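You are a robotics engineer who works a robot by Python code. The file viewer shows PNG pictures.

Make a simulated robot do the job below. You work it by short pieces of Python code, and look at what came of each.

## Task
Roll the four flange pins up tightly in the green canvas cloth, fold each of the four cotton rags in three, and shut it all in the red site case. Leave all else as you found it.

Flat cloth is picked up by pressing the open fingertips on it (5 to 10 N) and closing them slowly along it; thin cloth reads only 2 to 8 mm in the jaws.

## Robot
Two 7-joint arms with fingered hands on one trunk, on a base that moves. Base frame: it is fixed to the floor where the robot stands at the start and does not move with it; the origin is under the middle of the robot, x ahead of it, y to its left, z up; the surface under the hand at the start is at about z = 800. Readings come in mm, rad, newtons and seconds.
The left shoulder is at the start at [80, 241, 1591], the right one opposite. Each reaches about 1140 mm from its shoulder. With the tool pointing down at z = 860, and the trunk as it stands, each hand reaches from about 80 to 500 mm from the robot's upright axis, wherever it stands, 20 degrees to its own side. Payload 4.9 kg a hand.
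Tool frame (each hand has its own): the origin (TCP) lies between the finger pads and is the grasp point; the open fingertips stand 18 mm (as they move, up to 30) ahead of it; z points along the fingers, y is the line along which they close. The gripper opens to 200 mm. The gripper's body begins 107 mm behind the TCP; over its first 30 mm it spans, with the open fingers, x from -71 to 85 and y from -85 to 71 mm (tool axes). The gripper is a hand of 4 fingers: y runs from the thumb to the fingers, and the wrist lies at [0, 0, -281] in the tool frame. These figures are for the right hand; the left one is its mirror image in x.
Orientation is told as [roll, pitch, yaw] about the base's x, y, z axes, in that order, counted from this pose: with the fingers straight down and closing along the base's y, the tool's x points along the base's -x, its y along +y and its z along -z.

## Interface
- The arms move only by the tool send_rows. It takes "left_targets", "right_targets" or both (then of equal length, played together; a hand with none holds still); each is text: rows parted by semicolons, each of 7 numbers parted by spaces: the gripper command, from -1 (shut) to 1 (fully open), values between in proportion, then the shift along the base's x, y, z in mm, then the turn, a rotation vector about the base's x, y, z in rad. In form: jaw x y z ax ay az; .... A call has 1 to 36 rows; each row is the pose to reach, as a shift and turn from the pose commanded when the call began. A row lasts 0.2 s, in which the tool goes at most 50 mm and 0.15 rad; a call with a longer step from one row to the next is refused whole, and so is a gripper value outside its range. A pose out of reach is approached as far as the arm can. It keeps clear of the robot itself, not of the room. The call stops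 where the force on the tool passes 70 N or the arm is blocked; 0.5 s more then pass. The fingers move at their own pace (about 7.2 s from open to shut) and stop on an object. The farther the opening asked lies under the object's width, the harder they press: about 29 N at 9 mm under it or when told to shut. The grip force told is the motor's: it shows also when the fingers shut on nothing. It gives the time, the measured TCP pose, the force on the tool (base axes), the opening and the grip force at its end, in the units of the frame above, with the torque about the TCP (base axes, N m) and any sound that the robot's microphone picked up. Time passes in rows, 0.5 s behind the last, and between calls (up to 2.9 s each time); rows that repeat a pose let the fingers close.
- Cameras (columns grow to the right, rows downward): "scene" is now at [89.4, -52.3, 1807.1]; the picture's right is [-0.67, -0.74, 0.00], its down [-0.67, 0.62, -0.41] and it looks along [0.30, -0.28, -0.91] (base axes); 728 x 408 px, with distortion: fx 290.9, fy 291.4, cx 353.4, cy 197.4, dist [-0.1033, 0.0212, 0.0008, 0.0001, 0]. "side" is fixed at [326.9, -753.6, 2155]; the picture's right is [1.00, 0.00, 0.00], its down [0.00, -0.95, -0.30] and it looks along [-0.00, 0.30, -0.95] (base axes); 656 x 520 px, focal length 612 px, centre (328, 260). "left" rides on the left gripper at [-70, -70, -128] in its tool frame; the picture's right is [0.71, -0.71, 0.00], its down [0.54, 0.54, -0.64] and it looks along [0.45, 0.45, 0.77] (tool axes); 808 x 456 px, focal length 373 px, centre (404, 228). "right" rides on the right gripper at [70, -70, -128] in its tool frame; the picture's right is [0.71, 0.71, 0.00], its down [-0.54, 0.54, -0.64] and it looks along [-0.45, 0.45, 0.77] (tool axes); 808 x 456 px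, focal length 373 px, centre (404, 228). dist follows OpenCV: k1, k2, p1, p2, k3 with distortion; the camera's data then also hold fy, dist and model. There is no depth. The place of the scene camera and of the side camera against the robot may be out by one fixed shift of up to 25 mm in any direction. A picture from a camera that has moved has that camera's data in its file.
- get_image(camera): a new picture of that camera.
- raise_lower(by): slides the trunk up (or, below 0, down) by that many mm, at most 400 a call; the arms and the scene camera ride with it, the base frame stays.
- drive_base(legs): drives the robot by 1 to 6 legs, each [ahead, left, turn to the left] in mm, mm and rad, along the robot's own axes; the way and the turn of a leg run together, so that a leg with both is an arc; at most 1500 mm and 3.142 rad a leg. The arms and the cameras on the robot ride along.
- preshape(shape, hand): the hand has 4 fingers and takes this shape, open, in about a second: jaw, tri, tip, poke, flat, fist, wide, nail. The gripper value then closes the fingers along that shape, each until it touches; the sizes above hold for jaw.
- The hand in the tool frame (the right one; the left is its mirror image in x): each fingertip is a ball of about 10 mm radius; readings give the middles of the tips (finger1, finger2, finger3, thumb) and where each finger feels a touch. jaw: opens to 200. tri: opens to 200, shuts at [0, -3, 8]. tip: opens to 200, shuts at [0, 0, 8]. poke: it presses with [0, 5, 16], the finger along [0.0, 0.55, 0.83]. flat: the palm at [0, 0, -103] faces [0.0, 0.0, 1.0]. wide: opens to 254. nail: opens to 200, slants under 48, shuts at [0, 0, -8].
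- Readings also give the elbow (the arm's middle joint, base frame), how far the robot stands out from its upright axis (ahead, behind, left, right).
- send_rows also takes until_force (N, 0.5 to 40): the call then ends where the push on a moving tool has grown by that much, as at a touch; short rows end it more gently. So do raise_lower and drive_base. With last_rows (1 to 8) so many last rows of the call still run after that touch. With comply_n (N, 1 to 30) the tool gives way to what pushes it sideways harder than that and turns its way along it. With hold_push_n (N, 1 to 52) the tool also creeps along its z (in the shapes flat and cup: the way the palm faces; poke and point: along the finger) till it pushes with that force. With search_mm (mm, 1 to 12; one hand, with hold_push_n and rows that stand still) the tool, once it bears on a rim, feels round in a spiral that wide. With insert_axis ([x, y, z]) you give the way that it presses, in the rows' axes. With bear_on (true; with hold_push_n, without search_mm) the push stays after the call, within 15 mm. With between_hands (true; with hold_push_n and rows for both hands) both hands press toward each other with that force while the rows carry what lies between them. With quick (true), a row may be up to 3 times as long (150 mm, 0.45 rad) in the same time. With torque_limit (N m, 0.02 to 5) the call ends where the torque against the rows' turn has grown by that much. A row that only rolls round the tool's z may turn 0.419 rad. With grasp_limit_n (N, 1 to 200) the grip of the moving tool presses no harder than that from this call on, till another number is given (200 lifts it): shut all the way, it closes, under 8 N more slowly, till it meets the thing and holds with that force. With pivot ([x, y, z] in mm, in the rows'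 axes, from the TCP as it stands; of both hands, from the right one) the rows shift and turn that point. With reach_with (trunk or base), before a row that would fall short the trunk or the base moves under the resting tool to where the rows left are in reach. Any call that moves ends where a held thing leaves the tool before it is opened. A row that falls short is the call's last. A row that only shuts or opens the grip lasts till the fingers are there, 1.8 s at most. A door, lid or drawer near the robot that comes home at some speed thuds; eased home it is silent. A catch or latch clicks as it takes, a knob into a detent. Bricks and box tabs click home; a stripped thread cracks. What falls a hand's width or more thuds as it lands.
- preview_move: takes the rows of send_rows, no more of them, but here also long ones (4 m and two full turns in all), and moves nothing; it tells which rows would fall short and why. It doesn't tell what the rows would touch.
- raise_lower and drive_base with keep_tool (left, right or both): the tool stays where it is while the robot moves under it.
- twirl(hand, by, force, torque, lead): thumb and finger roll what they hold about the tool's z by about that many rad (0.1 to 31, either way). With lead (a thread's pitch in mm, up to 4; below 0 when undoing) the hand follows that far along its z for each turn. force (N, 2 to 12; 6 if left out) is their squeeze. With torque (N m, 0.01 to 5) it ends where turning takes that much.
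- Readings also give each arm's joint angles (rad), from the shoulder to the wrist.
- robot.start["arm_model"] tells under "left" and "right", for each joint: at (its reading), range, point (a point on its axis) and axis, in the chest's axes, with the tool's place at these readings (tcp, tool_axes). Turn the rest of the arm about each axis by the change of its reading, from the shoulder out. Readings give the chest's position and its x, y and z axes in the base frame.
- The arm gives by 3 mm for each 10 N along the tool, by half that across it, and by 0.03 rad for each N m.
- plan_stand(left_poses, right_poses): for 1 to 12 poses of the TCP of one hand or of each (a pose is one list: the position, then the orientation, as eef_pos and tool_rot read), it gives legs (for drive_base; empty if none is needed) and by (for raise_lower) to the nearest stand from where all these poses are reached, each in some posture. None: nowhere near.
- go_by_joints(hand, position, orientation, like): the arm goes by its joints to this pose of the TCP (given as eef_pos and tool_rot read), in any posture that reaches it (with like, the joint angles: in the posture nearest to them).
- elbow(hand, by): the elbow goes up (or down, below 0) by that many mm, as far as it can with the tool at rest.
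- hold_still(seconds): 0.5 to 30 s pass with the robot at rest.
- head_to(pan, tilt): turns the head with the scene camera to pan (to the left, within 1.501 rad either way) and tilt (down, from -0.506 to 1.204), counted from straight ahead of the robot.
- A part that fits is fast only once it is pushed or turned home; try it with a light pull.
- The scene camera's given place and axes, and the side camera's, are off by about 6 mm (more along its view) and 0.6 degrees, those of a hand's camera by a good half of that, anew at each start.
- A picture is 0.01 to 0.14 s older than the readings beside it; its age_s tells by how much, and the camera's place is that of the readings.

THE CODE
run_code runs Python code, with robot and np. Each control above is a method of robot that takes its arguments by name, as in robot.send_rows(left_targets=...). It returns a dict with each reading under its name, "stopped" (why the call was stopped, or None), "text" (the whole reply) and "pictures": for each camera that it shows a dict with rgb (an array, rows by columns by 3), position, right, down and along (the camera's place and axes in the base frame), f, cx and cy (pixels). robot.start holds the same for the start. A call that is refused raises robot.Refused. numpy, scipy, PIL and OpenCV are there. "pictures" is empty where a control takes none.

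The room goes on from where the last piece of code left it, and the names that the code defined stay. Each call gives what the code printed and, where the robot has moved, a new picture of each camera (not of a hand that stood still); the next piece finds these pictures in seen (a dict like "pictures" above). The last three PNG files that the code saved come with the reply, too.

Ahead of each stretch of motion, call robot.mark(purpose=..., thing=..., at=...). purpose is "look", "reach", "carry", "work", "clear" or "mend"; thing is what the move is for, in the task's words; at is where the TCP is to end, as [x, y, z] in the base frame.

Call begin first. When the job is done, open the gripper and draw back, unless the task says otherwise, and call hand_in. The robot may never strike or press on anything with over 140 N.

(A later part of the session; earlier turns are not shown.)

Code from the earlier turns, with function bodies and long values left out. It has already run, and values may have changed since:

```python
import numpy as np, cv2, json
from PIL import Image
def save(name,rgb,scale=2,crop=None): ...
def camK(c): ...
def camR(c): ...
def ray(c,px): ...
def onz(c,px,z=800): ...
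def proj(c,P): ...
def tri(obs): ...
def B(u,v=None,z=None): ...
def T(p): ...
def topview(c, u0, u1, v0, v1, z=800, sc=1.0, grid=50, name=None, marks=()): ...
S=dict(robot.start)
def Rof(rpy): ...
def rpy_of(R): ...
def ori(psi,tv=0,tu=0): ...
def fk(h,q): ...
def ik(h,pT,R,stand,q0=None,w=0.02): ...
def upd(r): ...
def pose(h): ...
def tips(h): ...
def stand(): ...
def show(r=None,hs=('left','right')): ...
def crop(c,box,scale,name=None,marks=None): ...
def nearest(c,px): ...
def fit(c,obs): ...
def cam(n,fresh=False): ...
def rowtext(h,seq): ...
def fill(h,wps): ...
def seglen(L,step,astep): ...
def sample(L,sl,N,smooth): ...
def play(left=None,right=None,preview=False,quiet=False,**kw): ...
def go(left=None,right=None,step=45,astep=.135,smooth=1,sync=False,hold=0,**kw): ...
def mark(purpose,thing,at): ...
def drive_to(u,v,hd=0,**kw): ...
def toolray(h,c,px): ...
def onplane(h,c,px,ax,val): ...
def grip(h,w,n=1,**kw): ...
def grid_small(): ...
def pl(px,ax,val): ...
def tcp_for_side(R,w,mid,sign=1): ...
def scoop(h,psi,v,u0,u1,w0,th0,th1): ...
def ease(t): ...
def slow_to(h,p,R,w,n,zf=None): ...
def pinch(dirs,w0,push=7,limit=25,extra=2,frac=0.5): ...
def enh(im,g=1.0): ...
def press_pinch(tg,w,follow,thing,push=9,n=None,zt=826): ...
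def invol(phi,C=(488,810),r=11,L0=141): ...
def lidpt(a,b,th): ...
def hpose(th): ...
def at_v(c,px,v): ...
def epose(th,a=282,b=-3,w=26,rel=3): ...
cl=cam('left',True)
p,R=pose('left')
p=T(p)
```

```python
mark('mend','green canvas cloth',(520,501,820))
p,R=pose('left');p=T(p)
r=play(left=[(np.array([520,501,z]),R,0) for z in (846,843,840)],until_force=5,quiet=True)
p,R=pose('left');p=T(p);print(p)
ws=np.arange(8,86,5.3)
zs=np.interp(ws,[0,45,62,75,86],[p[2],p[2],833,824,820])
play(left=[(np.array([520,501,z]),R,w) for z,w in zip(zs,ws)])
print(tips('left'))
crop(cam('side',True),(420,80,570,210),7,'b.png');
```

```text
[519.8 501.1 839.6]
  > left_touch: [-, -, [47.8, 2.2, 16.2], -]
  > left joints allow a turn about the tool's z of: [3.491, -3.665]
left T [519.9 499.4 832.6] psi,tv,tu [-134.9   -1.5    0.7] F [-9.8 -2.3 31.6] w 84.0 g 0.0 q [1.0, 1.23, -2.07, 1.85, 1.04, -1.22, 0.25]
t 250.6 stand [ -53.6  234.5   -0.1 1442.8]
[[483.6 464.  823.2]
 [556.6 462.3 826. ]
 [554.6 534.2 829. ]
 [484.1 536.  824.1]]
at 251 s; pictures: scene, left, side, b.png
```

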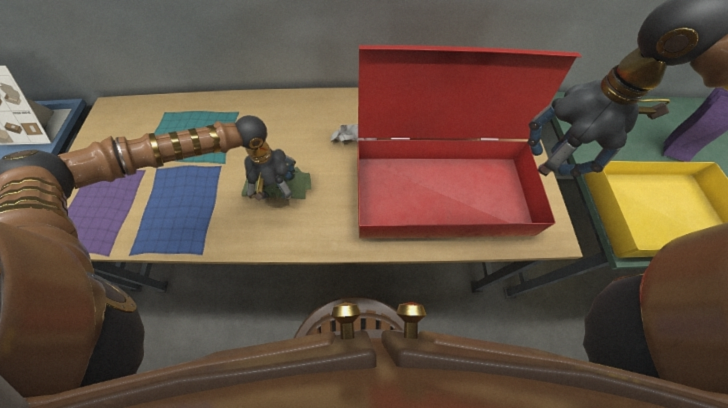

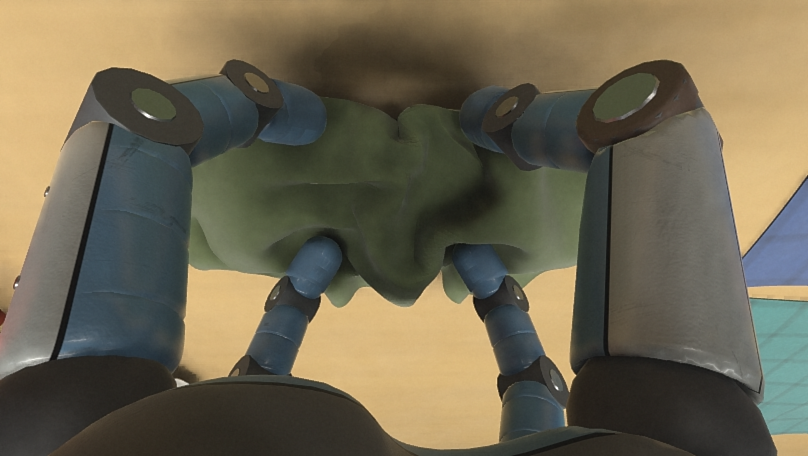

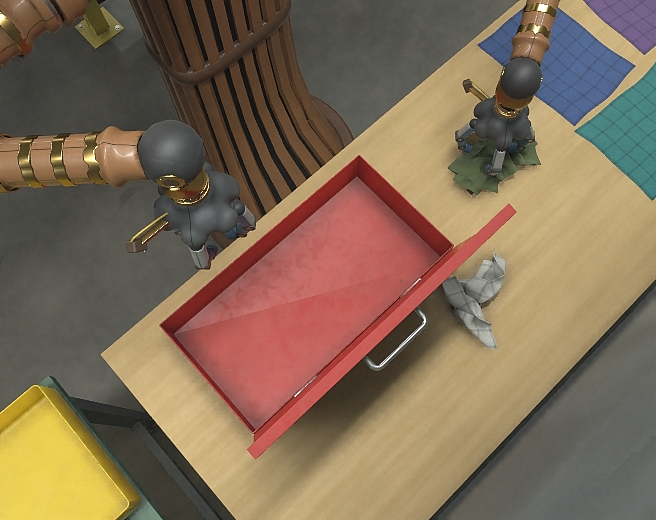

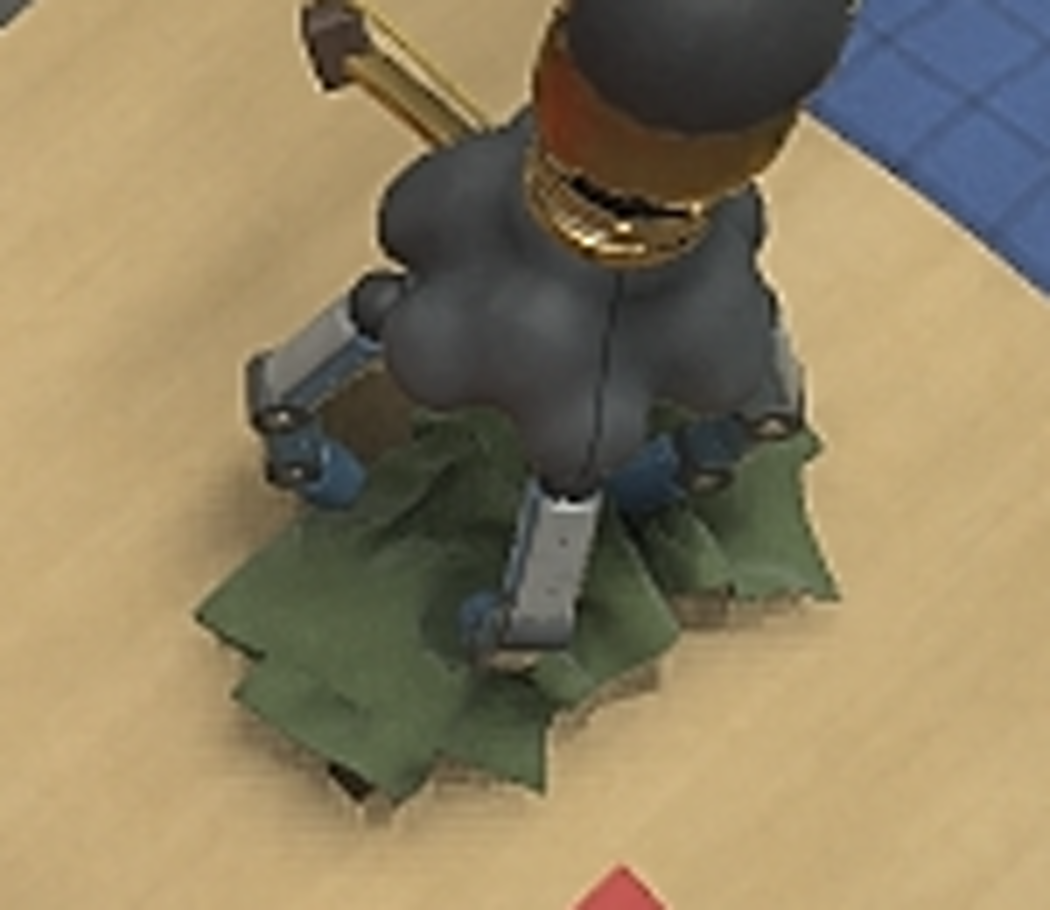

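```python
p,R=pose('left');p=T(p)
play(left=[(p+[0,0,z],R,86) for z in (5,9)],quiet=True);print(T(S['left_force']))
p,R=pose('left');p=T(p)
ws=np.arange(90,138,5.)
play(left=[(p+[(w-86)*0.12,0,0],ori(-135),w) for w in ws]+[(p+[6,0,0],ori(-135),135)],hold_push_n=7)
print(tips('left'))
p,R=pose('left');p=T(p)
mark('clear','green canvas cloth',p+[0,0,75])
go(left=[(p+[0,0,30],None,135),(p+[0,0,75],None,135)],step=25)
cl=cam('left',True)
Image.fromarray(enh(topview(cl,440,660,360,660,815,4,grid=20))).save('a.png')
crop(cam('side',True),(420,80,570,210),7,'b.png');
```

```text
[-1.1  0.2  0.8]
  > left joints allow a turn about the tool's z of: [3.491, -3.665]
left T [524.6 500.  820.6] psi,tv,tu [-135.4   -0.9    0.1] F [-6.4 -0.3  7.5] w 136.3 g 0.1 q [1.0, 1.21, -2.07, 1.81, 1.05, -1.2, 0.21]
t 259.9 stand [ -53.4  234.5   -0.1 1442.6]
[[469.9 445.4 812.2]
 [580.4 443.2 813.5]
 [580.7 555.6 813.3]
 [470.9 554.2 811.9]]
  > left joints allow a turn about the tool's z of: [3.316, -3.491]
left T [525.7 501.5 893.5] psi,tv,tu [-135.3   -0.4    0. ] F [-2.   0.4  0. ] w 136.3 g 0.1 q [1.02, 1.3, -1.99, 1.92, 1.14, -1.29, 0.24]
t 261.3 stand [ -53.4  234.6   -0.1 1442.9]
at 261 s; pictures: scene, left, side, a.png, b.png
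```

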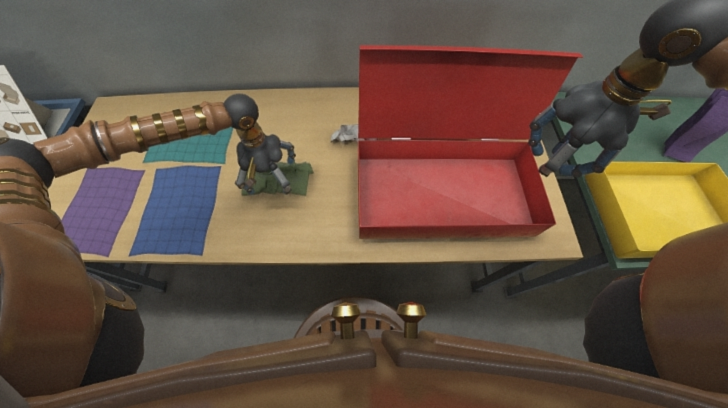

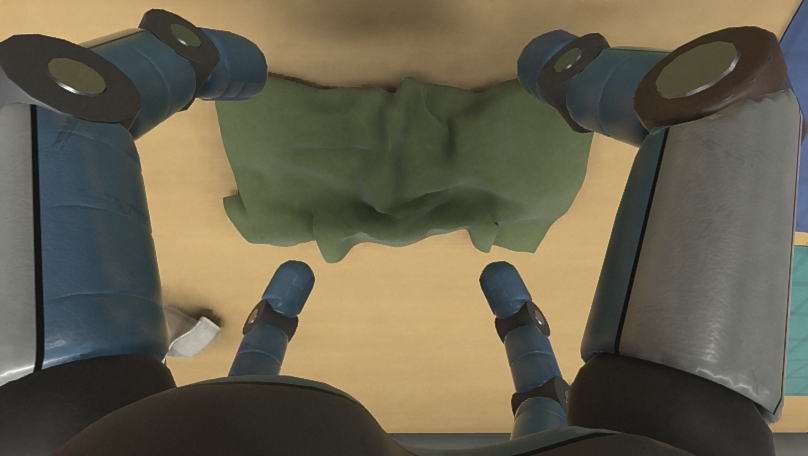

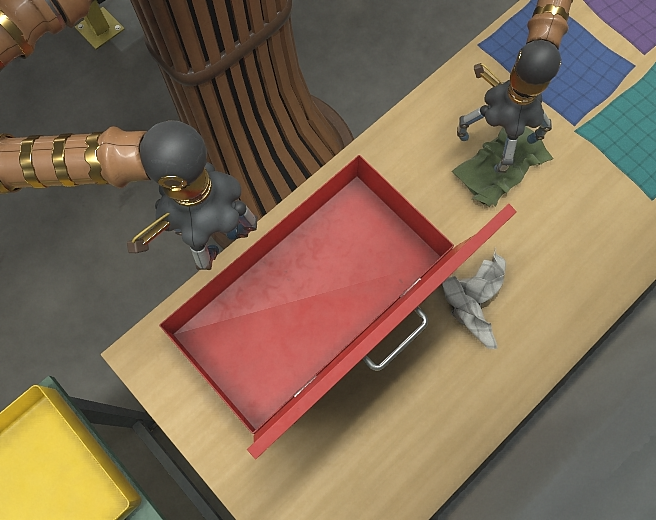

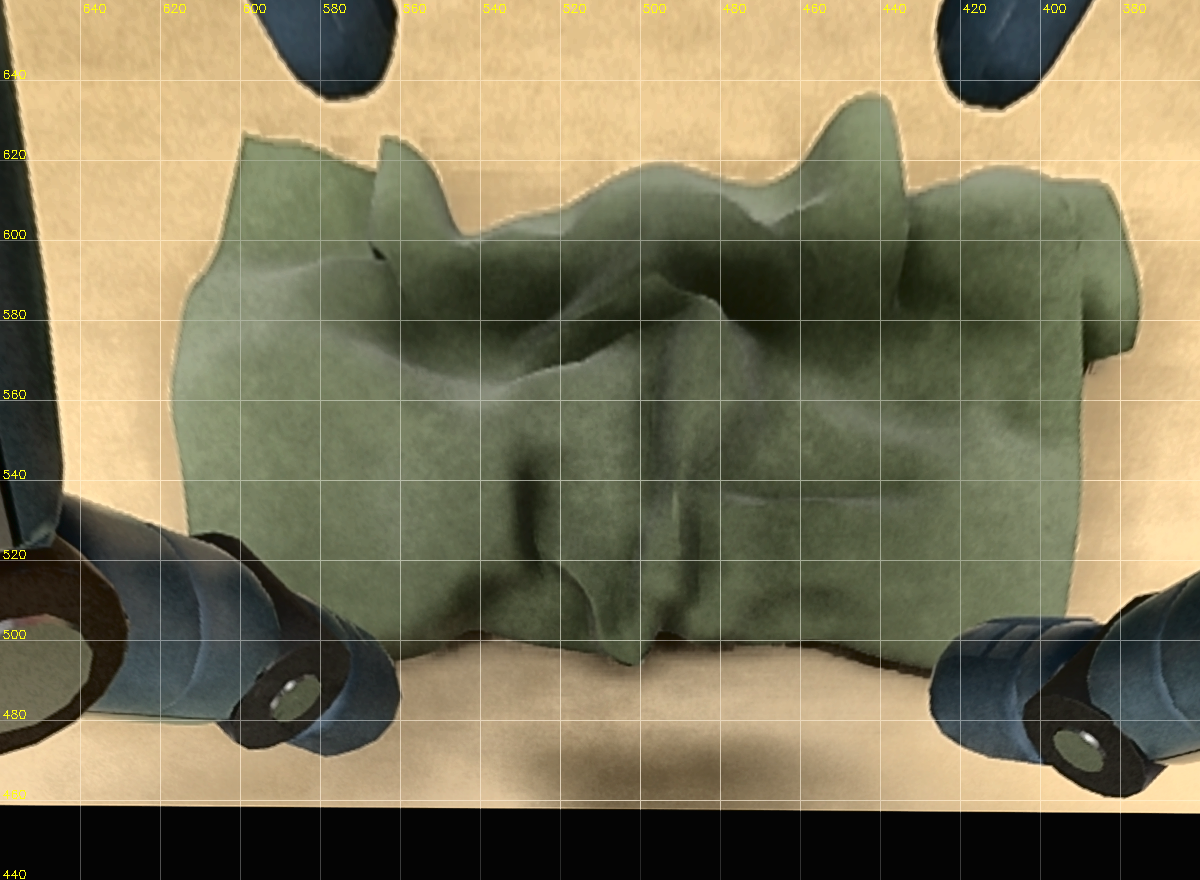

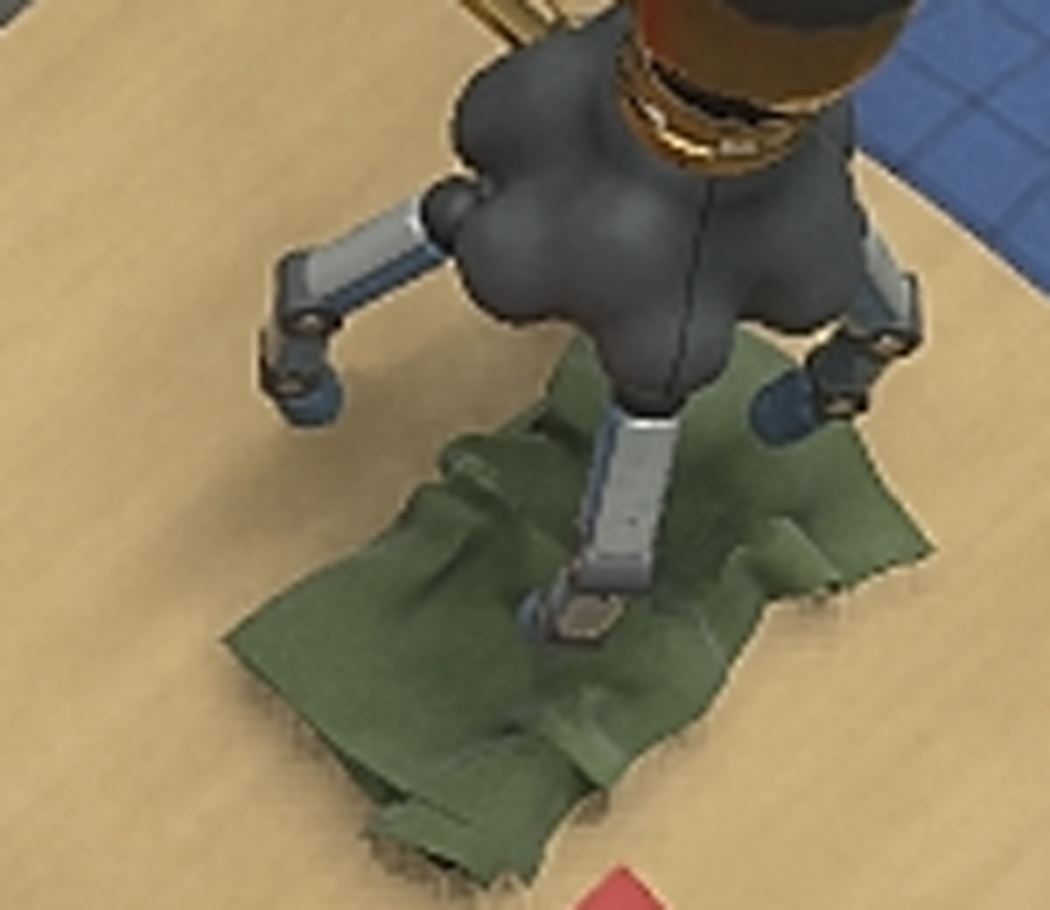

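```python
mark('mend','green canvas cloth',(530,429,870))
drive_to(-53,480,0,keep_tool='left')
go(left=[((528,570,905),ori(-180),50),((530,610,885),ori(-225),50)],right=[((450,250,1080),ori(45),50),((520,370,920),ori(45),50),((530,392,885),ori(45),50)])
cl=cam('left',True);cr=cam('right',True)
a=topview(cl,440,660,500,680,812,4,grid=20,marks=tips('left'));b=topview(cr,440,660,330,510,812,4,grid=20,marks=tips('right'))
Image.fromarray(np.hstack([enh(a),enh(b)])).save('a.png')
```

```text
left T [525.6 505.4 893.4] psi,tv,tu [-135.1   -0.3    0.1] F [-1.2  0.5  0.3] w 136.3 g 0.2 q [0.52, 1.18, -1.85, 1.8, 1.11, -1.4, 0.58]
right T [ 379.5   80.3 1199.4] psi,tv,tu [45.3  0.1  0.1] F [-0.7 -0.3 -1.3] w 41.6 g 0.2 q [1.56, 1.59, -1.47, 2.42, 1.66, -1.62, -1.5]
t 266.7 stand [ -48.4  481.1    0.2 1442.3]
  > left joints allow a turn about the tool's z of: [2.094, -4.712]
  > right joints allow a turn about the tool's z of: [4.712, -2.094]
left T [529.9 611.1 884.9] psi,tv,tu [135.    0.1  -0.1] F [-1.3 -0.3  0. ] w 49.8 g 0.1 q [0.65, 1.41, -2.08, 1.87, 1.24, -1.15, -1.03]
right T [529.  393.3 884.7] psi,tv,tu [44.9  0.4 -0.2] F [ 0.3  0.  -0.3] w 49.1 g 0.0 q [0.67, 1.19, -1.9, 1.84, 1.11, -1.39, -1.07]
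t 269.9 stand [ -48.4  481.     0.2 1442.8]
at 270 s; pictures: scene, right, left, side, a.png
```

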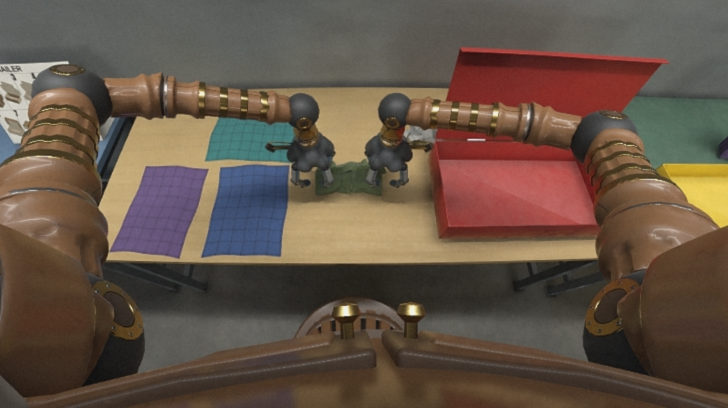

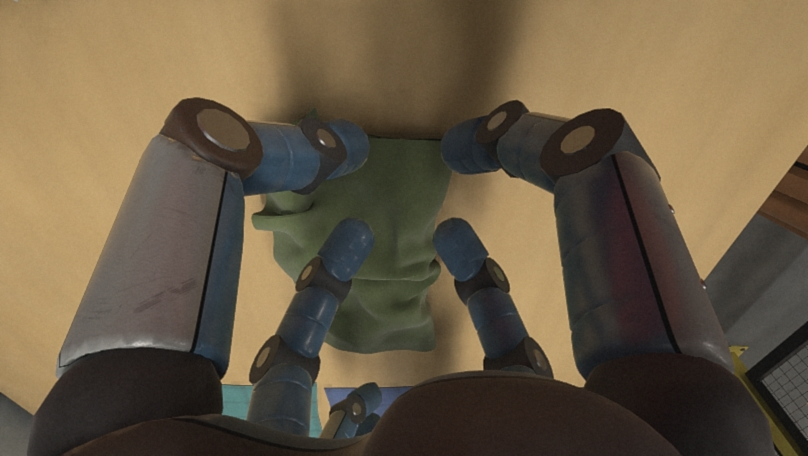

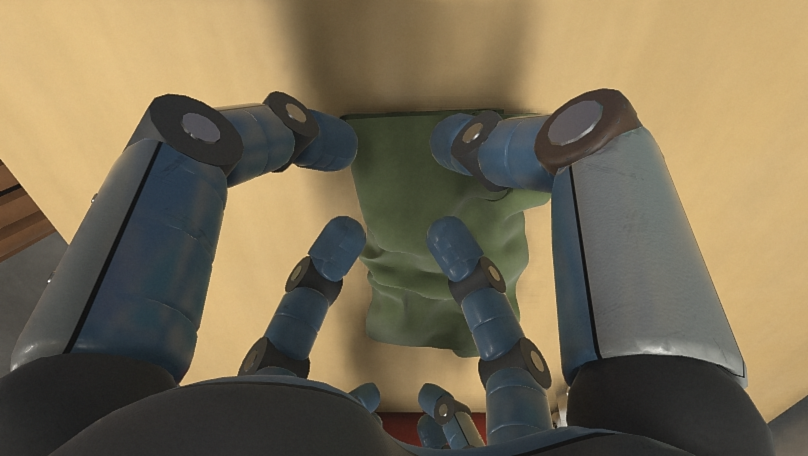

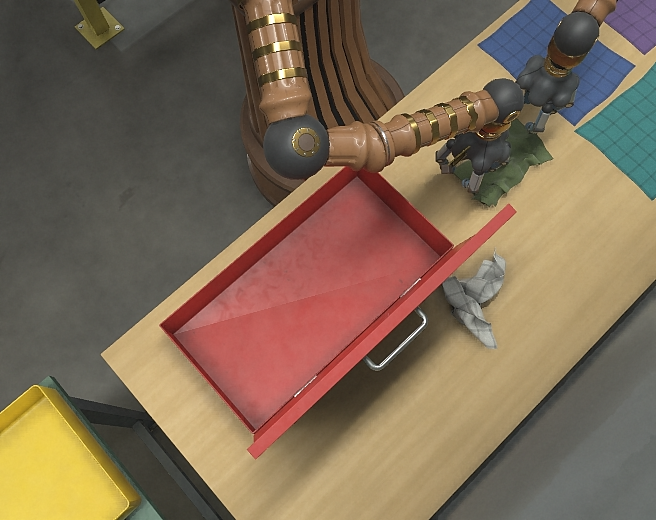

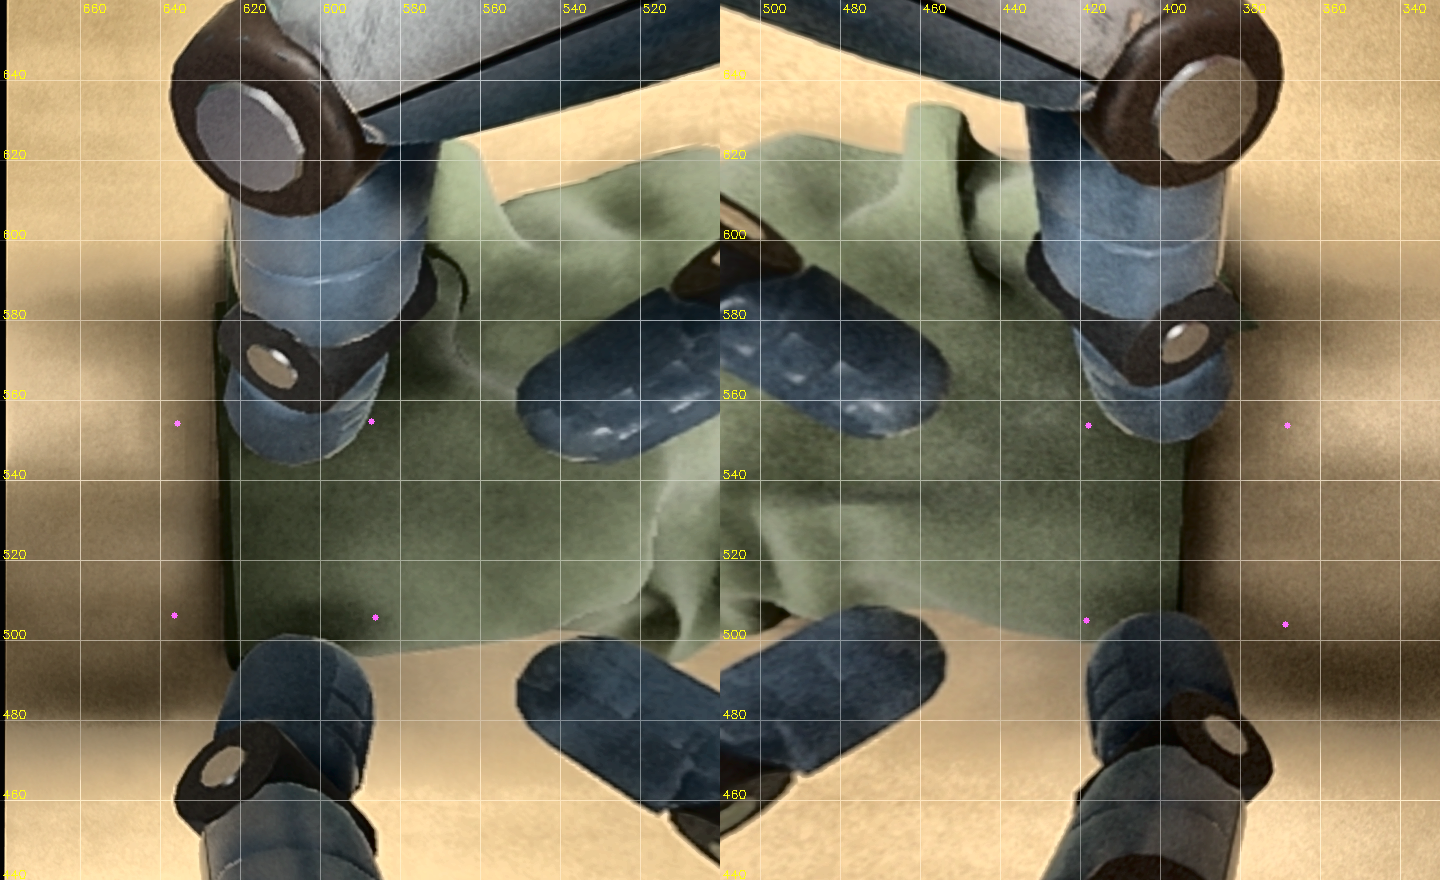

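```python
import inspect
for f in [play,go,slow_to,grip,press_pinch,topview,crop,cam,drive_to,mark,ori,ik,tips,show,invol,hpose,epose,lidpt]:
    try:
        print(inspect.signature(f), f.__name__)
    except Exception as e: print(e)
cs={n:cam(n) for n in ['scene','side','left','right']}
from PIL import Image
topview(cs['scene'],400,720,330,700,z=812,scale=2.5,grid=50,name='tv_scene.png')
Image.fromarray(cs['left']['rgb']).save('l.png')
Image.fromarray(cs['right']['rgb']).save('r.png')
print(tips('left'),tips('right'))
```

```text
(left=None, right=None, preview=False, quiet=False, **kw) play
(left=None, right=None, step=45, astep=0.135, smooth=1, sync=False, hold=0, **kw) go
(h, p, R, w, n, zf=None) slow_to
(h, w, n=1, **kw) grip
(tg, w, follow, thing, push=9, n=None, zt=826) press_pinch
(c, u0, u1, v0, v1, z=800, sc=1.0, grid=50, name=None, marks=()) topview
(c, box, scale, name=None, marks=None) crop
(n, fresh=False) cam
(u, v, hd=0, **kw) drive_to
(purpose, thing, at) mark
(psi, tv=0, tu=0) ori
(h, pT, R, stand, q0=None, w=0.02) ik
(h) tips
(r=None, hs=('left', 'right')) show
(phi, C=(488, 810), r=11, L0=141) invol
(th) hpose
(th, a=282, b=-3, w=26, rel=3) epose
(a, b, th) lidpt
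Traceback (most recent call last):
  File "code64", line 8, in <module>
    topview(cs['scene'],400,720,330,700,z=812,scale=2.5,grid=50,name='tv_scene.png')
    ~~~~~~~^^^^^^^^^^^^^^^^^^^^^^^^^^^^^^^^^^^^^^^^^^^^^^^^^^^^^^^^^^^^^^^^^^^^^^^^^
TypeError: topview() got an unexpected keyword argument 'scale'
at 270 s; pictures: none, as the robot has not moved
```

```python
cs={n:cam(n,True) for n in ['scene','side','left','right']}
from PIL import Image
topview(cs['scene'],400,720,330,700,z=812,sc=2.5,grid=50,name='tv_scene.png')
Image.fromarray(cs['left']['rgb']).save('l.png')
Image.fromarray(cs['right']['rgb']).save('r.png')
print(tips('left'),tips('right'))
```

```text
[[506.1 636.3 876.9]
 [505.7 586.2 876.6]
 [554.7 587.2 876.8]
 [554.2 635.6 876.1]] [[503.9 368.7 875.8]
 [504.8 418.5 876.4]
 [553.7 418.  877. ]
 [553.6 368.2 876.7]]
at 270 s; pictures: tv_scene.png, l.png, r.png
```

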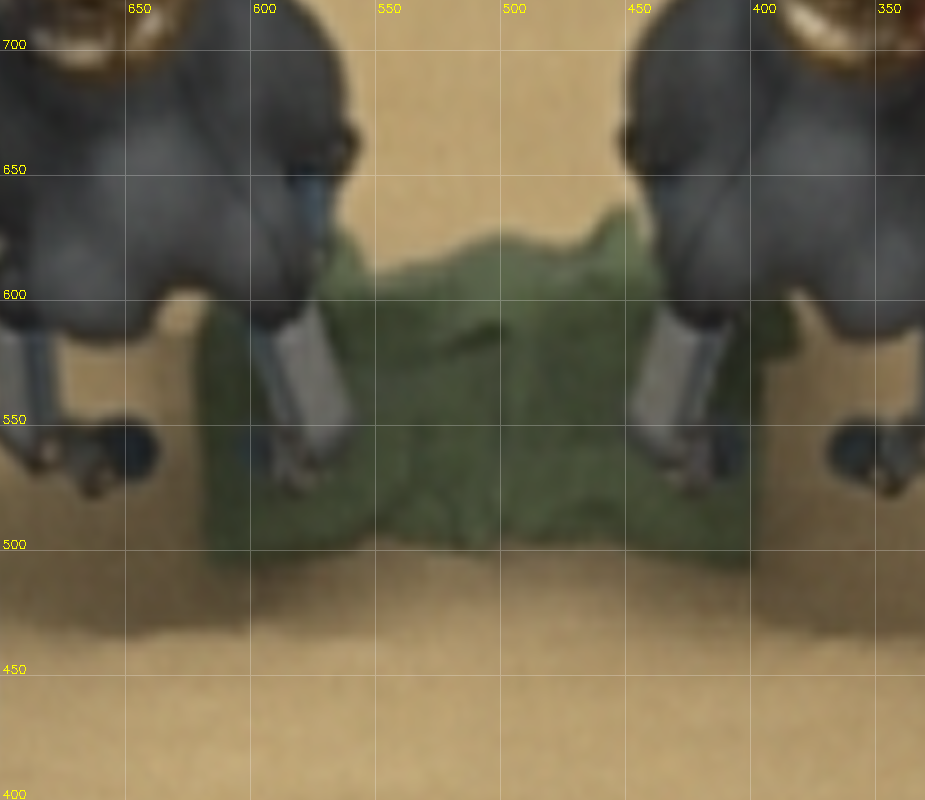

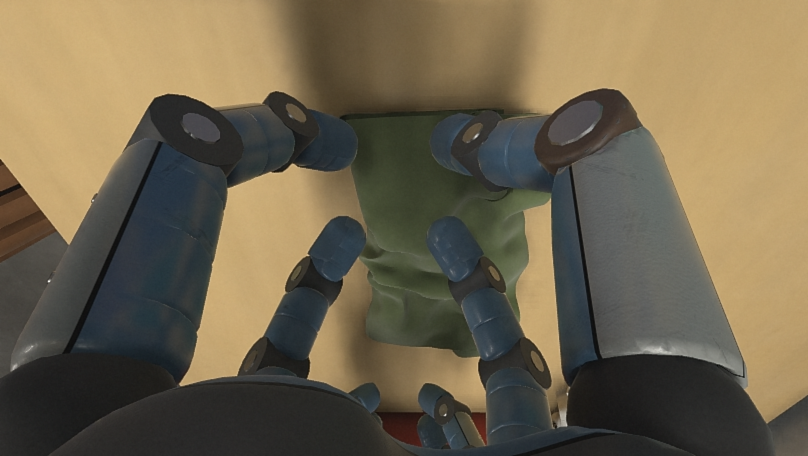

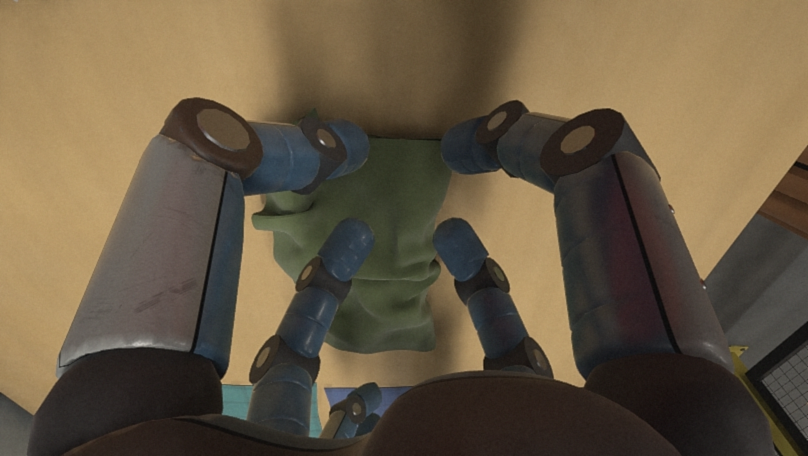

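```python
Image.fromarray(cs['side']['rgb']).resize((1312,1040),Image.LANCZOS).save('side.png')
Image.fromarray(cs['scene']['rgb']).resize((1456,816),Image.LANCZOS).save('scene.png')
a=enh(Image.fromarray(cs['left']['rgb'][90:380,300:580])) if True else None
b=enh(Image.fromarray(cs['right']['rgb'][90:380,220:500]))
im=Image.new('RGB',(1680,870));im.paste(a.resize((840,870),Image.LANCZOS),(0,0));im.paste(b.resize((840,870),Image.LANCZOS),(840,0));im.save('lr.png')
```

```text
Traceback (most recent call last):
  File "code66", line 3, in <module>
    a=enh(Image.fromarray(cs['left']['rgb'][90:380,300:580])) if True else None
      ~~~^^^^^^^^^^^^^^^^^^^^^^^^^^^^^^^^^^^^^^^^^^^^^^^^^^^^
  File "code39", line 3, in enh
    x=im.astype(np.float32);l=cv2.cvtColor(im,cv2.COLOR_RGB2LAB)
      ^^^^^^^^^
AttributeError: 'Image' object has no attribute 'astype'
at 270 s; pictures: side.png, scene.png
```

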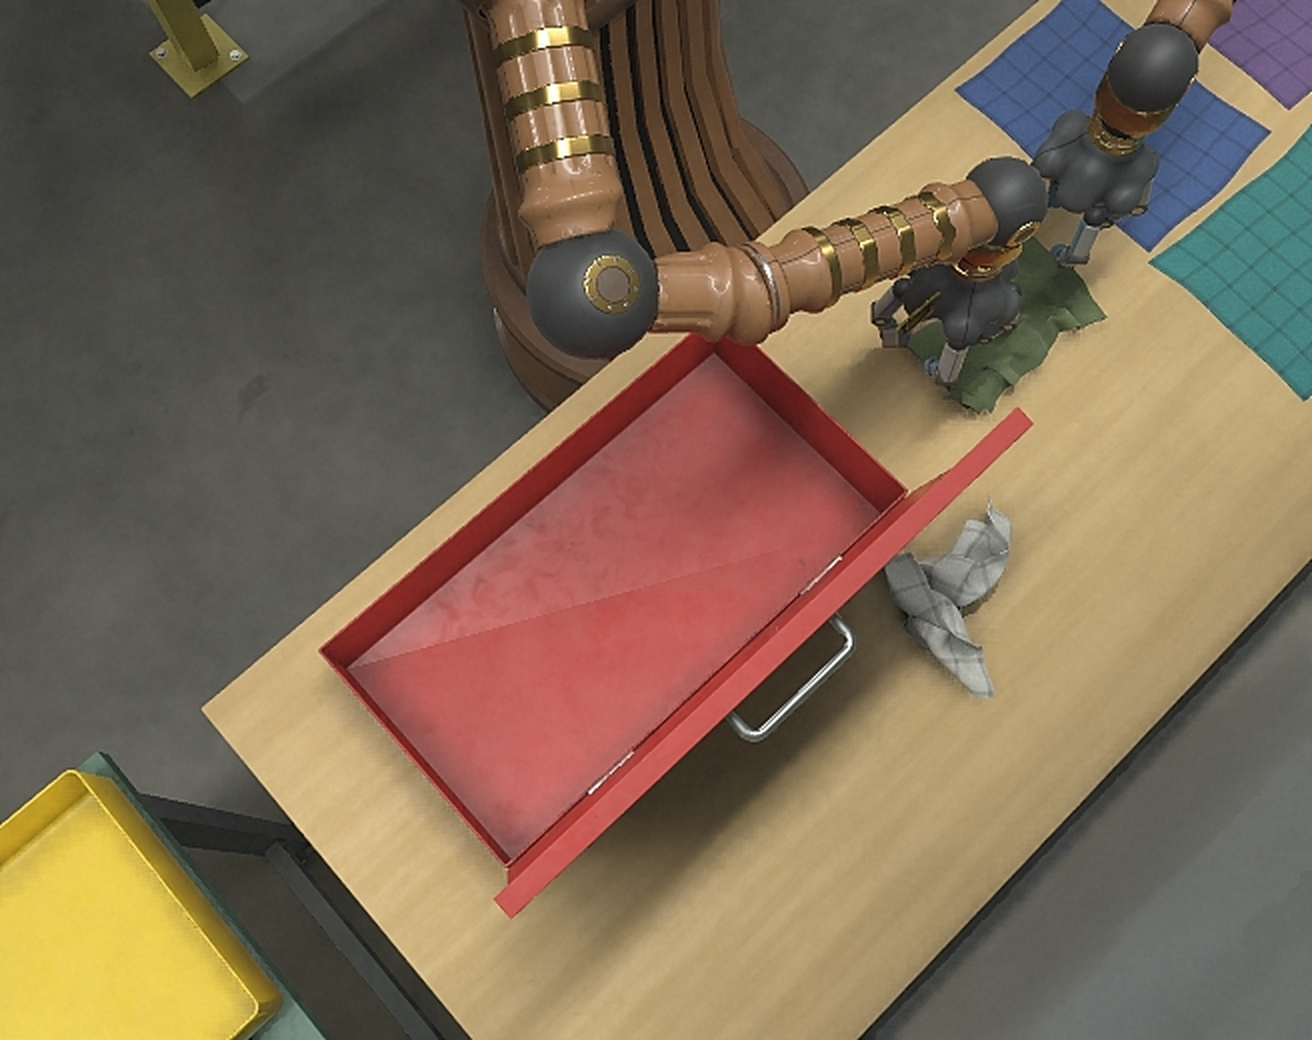

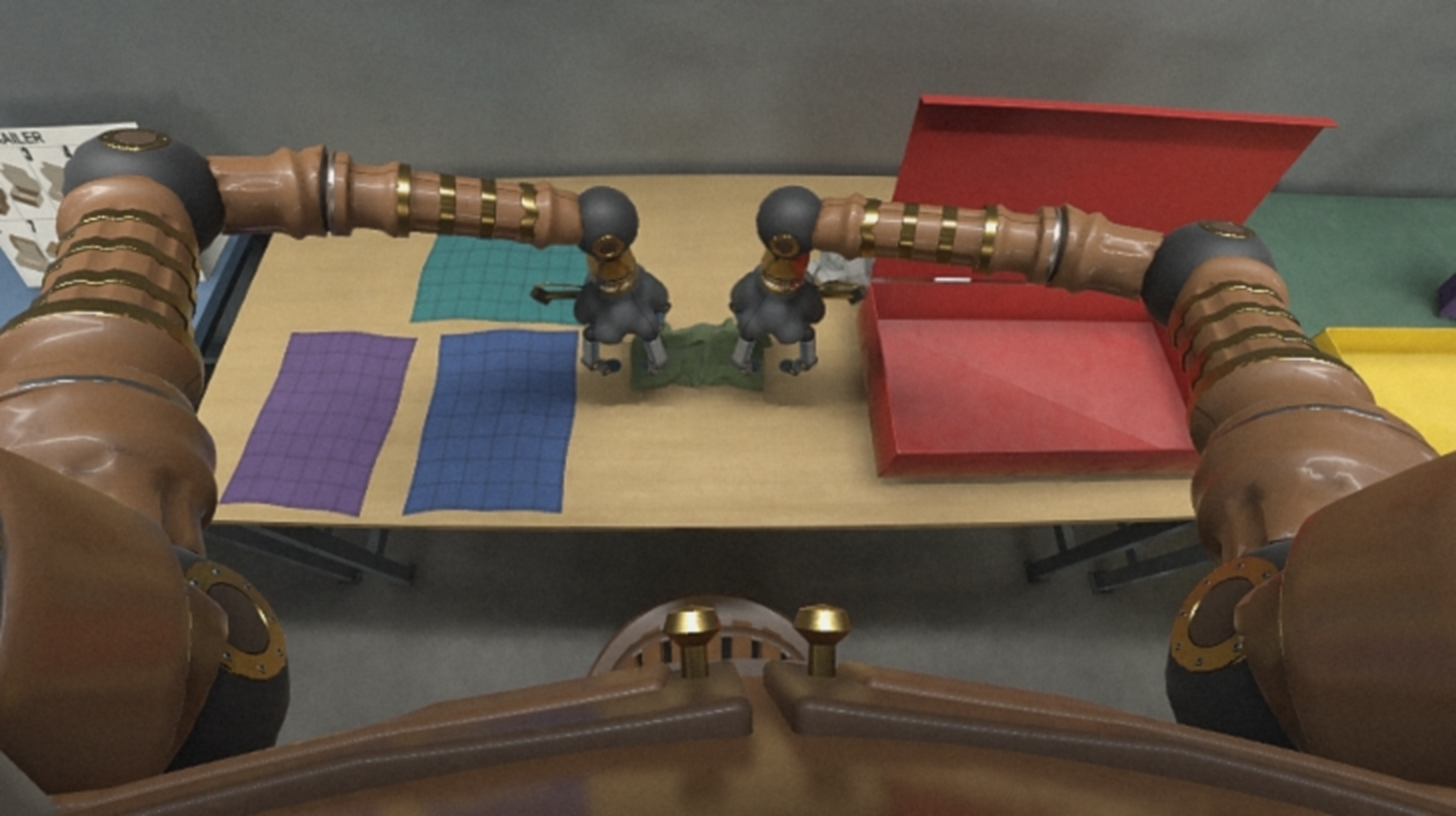

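```python
a=Image.fromarray(enh(cs['left']['rgb'][90:380,300:580].copy()))
b=Image.fromarray(enh(cs['right']['rgb'][90:380,220:500].copy()))
im=Image.new('RGB',(1680,870));im.paste(a.resize((840,870),Image.LANCZOS),(0,0));im.paste(b.resize((840,870),Image.LANCZOS),(840,0));im.save('lr.png')
topview(cs['side'],430,720,330,700,z=815,sc=2.5,grid=50,name='tv_side.png')
```

```text
at 270 s; pictures: lr.png, tv_side.png
```

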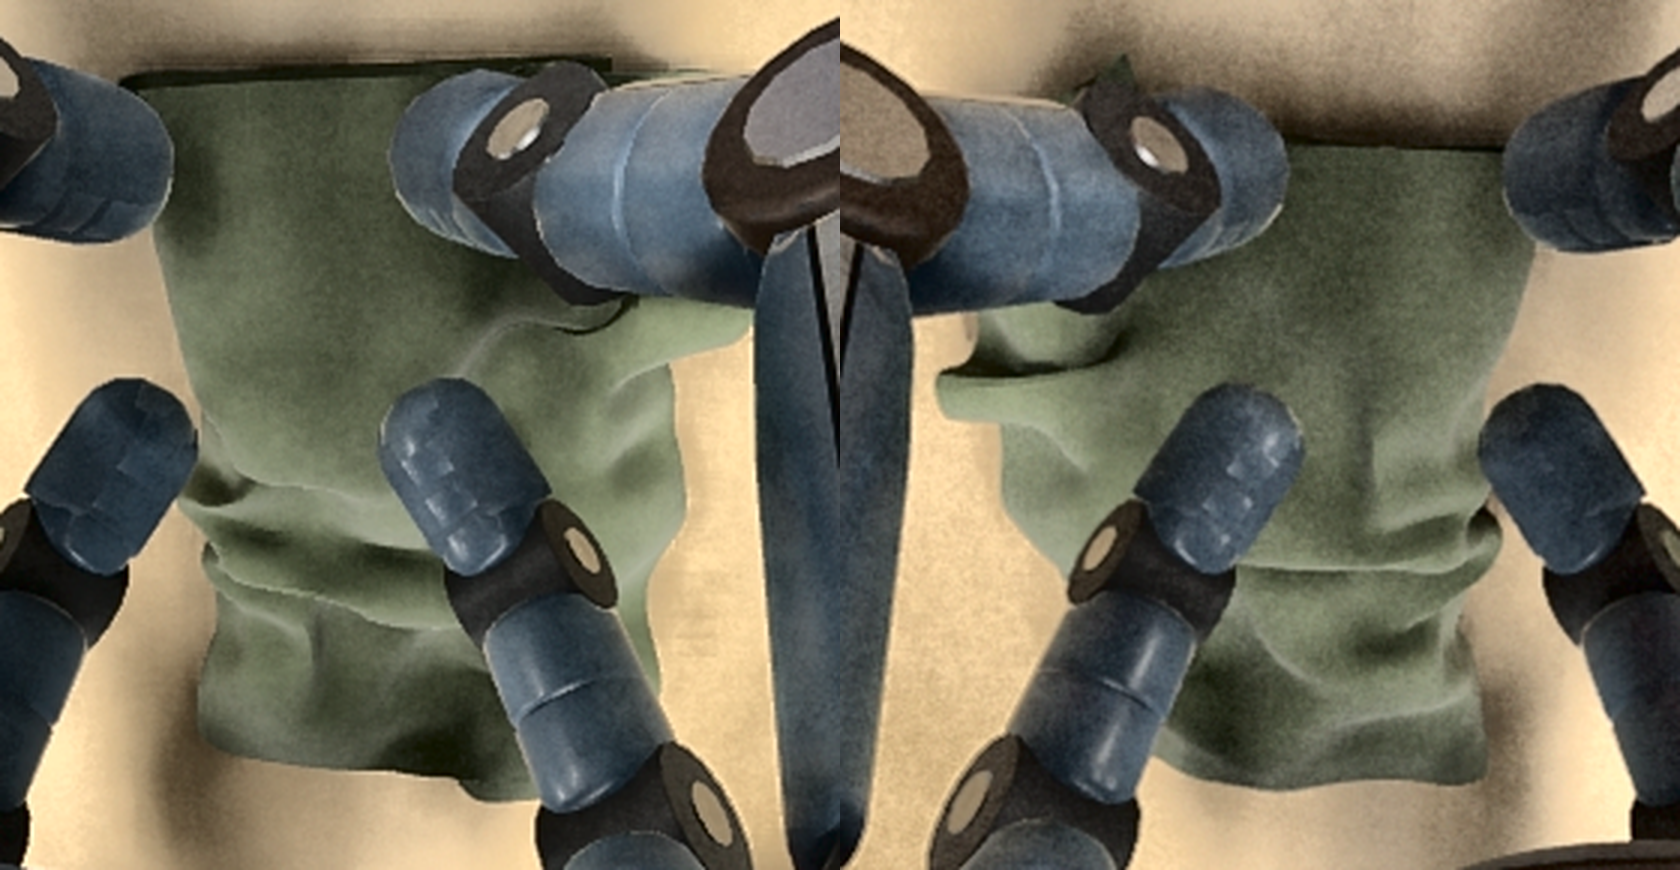

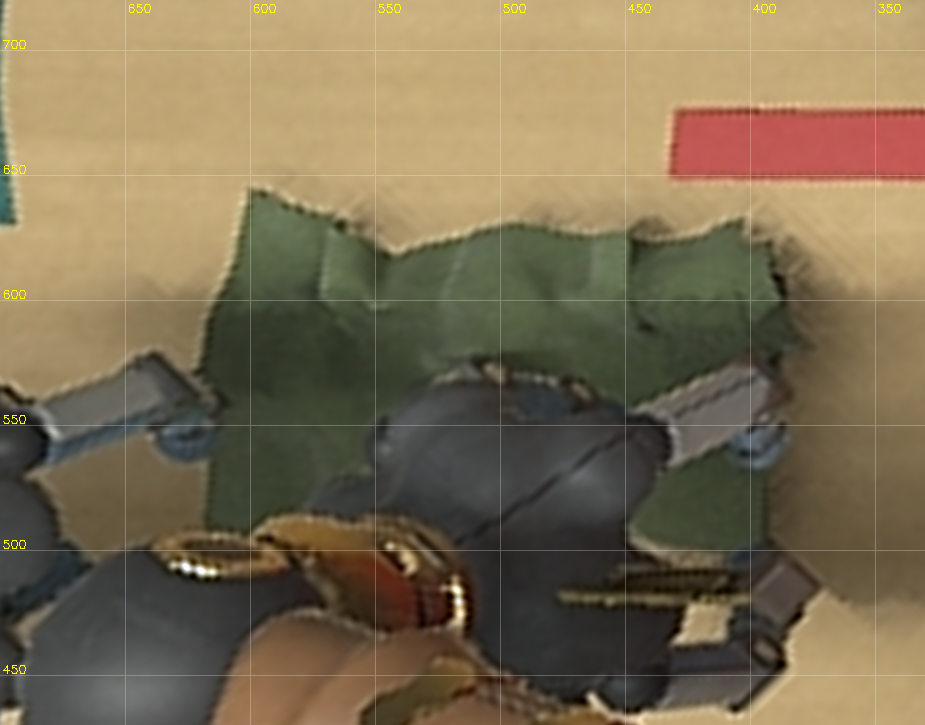

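```python
RL,RR=ori(-225),ori(45)
vc=502
mark('mend','green canvas cloth',[535,vc+105,838])
go(left=[((535,vc+84,860),RL,54),((535,vc+82,845),RL,54)],right=[((535,vc-84,860),RR,54),((535,vc-82,845),RR,54)],step=25,quiet=True)
play(left=[(np.array([535,vc+82,841.]),RL,54)]*4,right=[(np.array([535,vc-82,841.]),RR,54)]*4,hold_push_n=6)
a={}
for h,s in (('left',1),('right',-1)):
    p,R=pose(h);p=T(p);a[h]=[(p+np.array([0,s*22*ease((i+1)/7),0]),R,54) for i in range(7)]
play(**a,hold_push_n=6)
print(tips('left'),tips('right'))
def lr(name='lr.png',boxl=(250,60,600,400),boxr=(208,60,558,400),sc=2.4):
    ims=[]
    for n,bx in (('left',boxl),('right',boxr)):
        c=cam(n,True);x=enh(c['rgb'][bx[1]:bx[3],bx[0]:bx[2]].copy());ims.append(cv2.resize(x,None,fx=sc,fy=sc,interpolation=cv2.INTER_CUBIC))
    Image.fromarray(np.hstack(ims)).save(name)
lr()
topview(cam('scene',True),430,720,330,700,z=815,sc=2.5,grid=50,name='tv_scene.png')
```

```text
> left_mean force: [-0.97, 0.79, 1.47]
  > right_mean force: [0.22, 0.28, -0.12]
  > right_touch: [-, [-4.7, 35.0, 19.5], -, -]
  > left joints allow a turn about the tool's z of: [2.094, -4.887]
  > right joints allow a turn about the tool's z of: [4.887, -2.094]
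left T [534.9 584.2 839.1] psi,tv,tu [135.1   0.1  -0.1] F [-1.4 -0.5  1.8] w 53.5 g 0.0 q [0.58, 1.32, -2.09, 1.76, 1.19, -1.13, -1.02]
right T [535.1 420.7 831.9] psi,tv,tu [45.2 -0.   0.2] F [-0.9  0.   0.3] w 52.9 g 0.0 q [0.6, 1.12, -1.92, 1.72, 1.05, -1.32, -1.09]
t 272.6 stand [ -48.4  480.9    0.2 1442.8]
  > left joints allow a turn about the tool's z of: [2.094, -4.887]
  > right joints allow a turn about the tool's z of: [4.887, -2.094]
left T [535.1 603.6 838.3] psi,tv,tu [135.1  -0.1  -0.6] F [-0.  -3.3  5.3] w 54.6 g 0.1 q [0.63, 1.33, -2.1, 1.78, 1.19, -1.11, -1.05]
right T [535.2 398.4 823.4] psi,tv,tu [45.2 -0.2  0.5] F [-1.   2.7  0.6] w 53.8 g 0.0 q [0.65, 1.11, -1.94, 1.73, 1.04, -1.3, -1.12]
t 274.7 stand [ -48.4  480.9    0.2 1442.8]
[[508.7 629.3 830.7]
 [507.4 578.3 830.3]
 [561.8 576.1 830.7]
 [561.6 629.8 830.2]] [[509.2 372.8 814.8]
 [509.2 424.3 816.1]
 [562.6 426.3 814.7]
 [561.1 372.6 815. ]]
at 275 s; pictures: scene, right, left, side, lr.png, tv_scene.png
```

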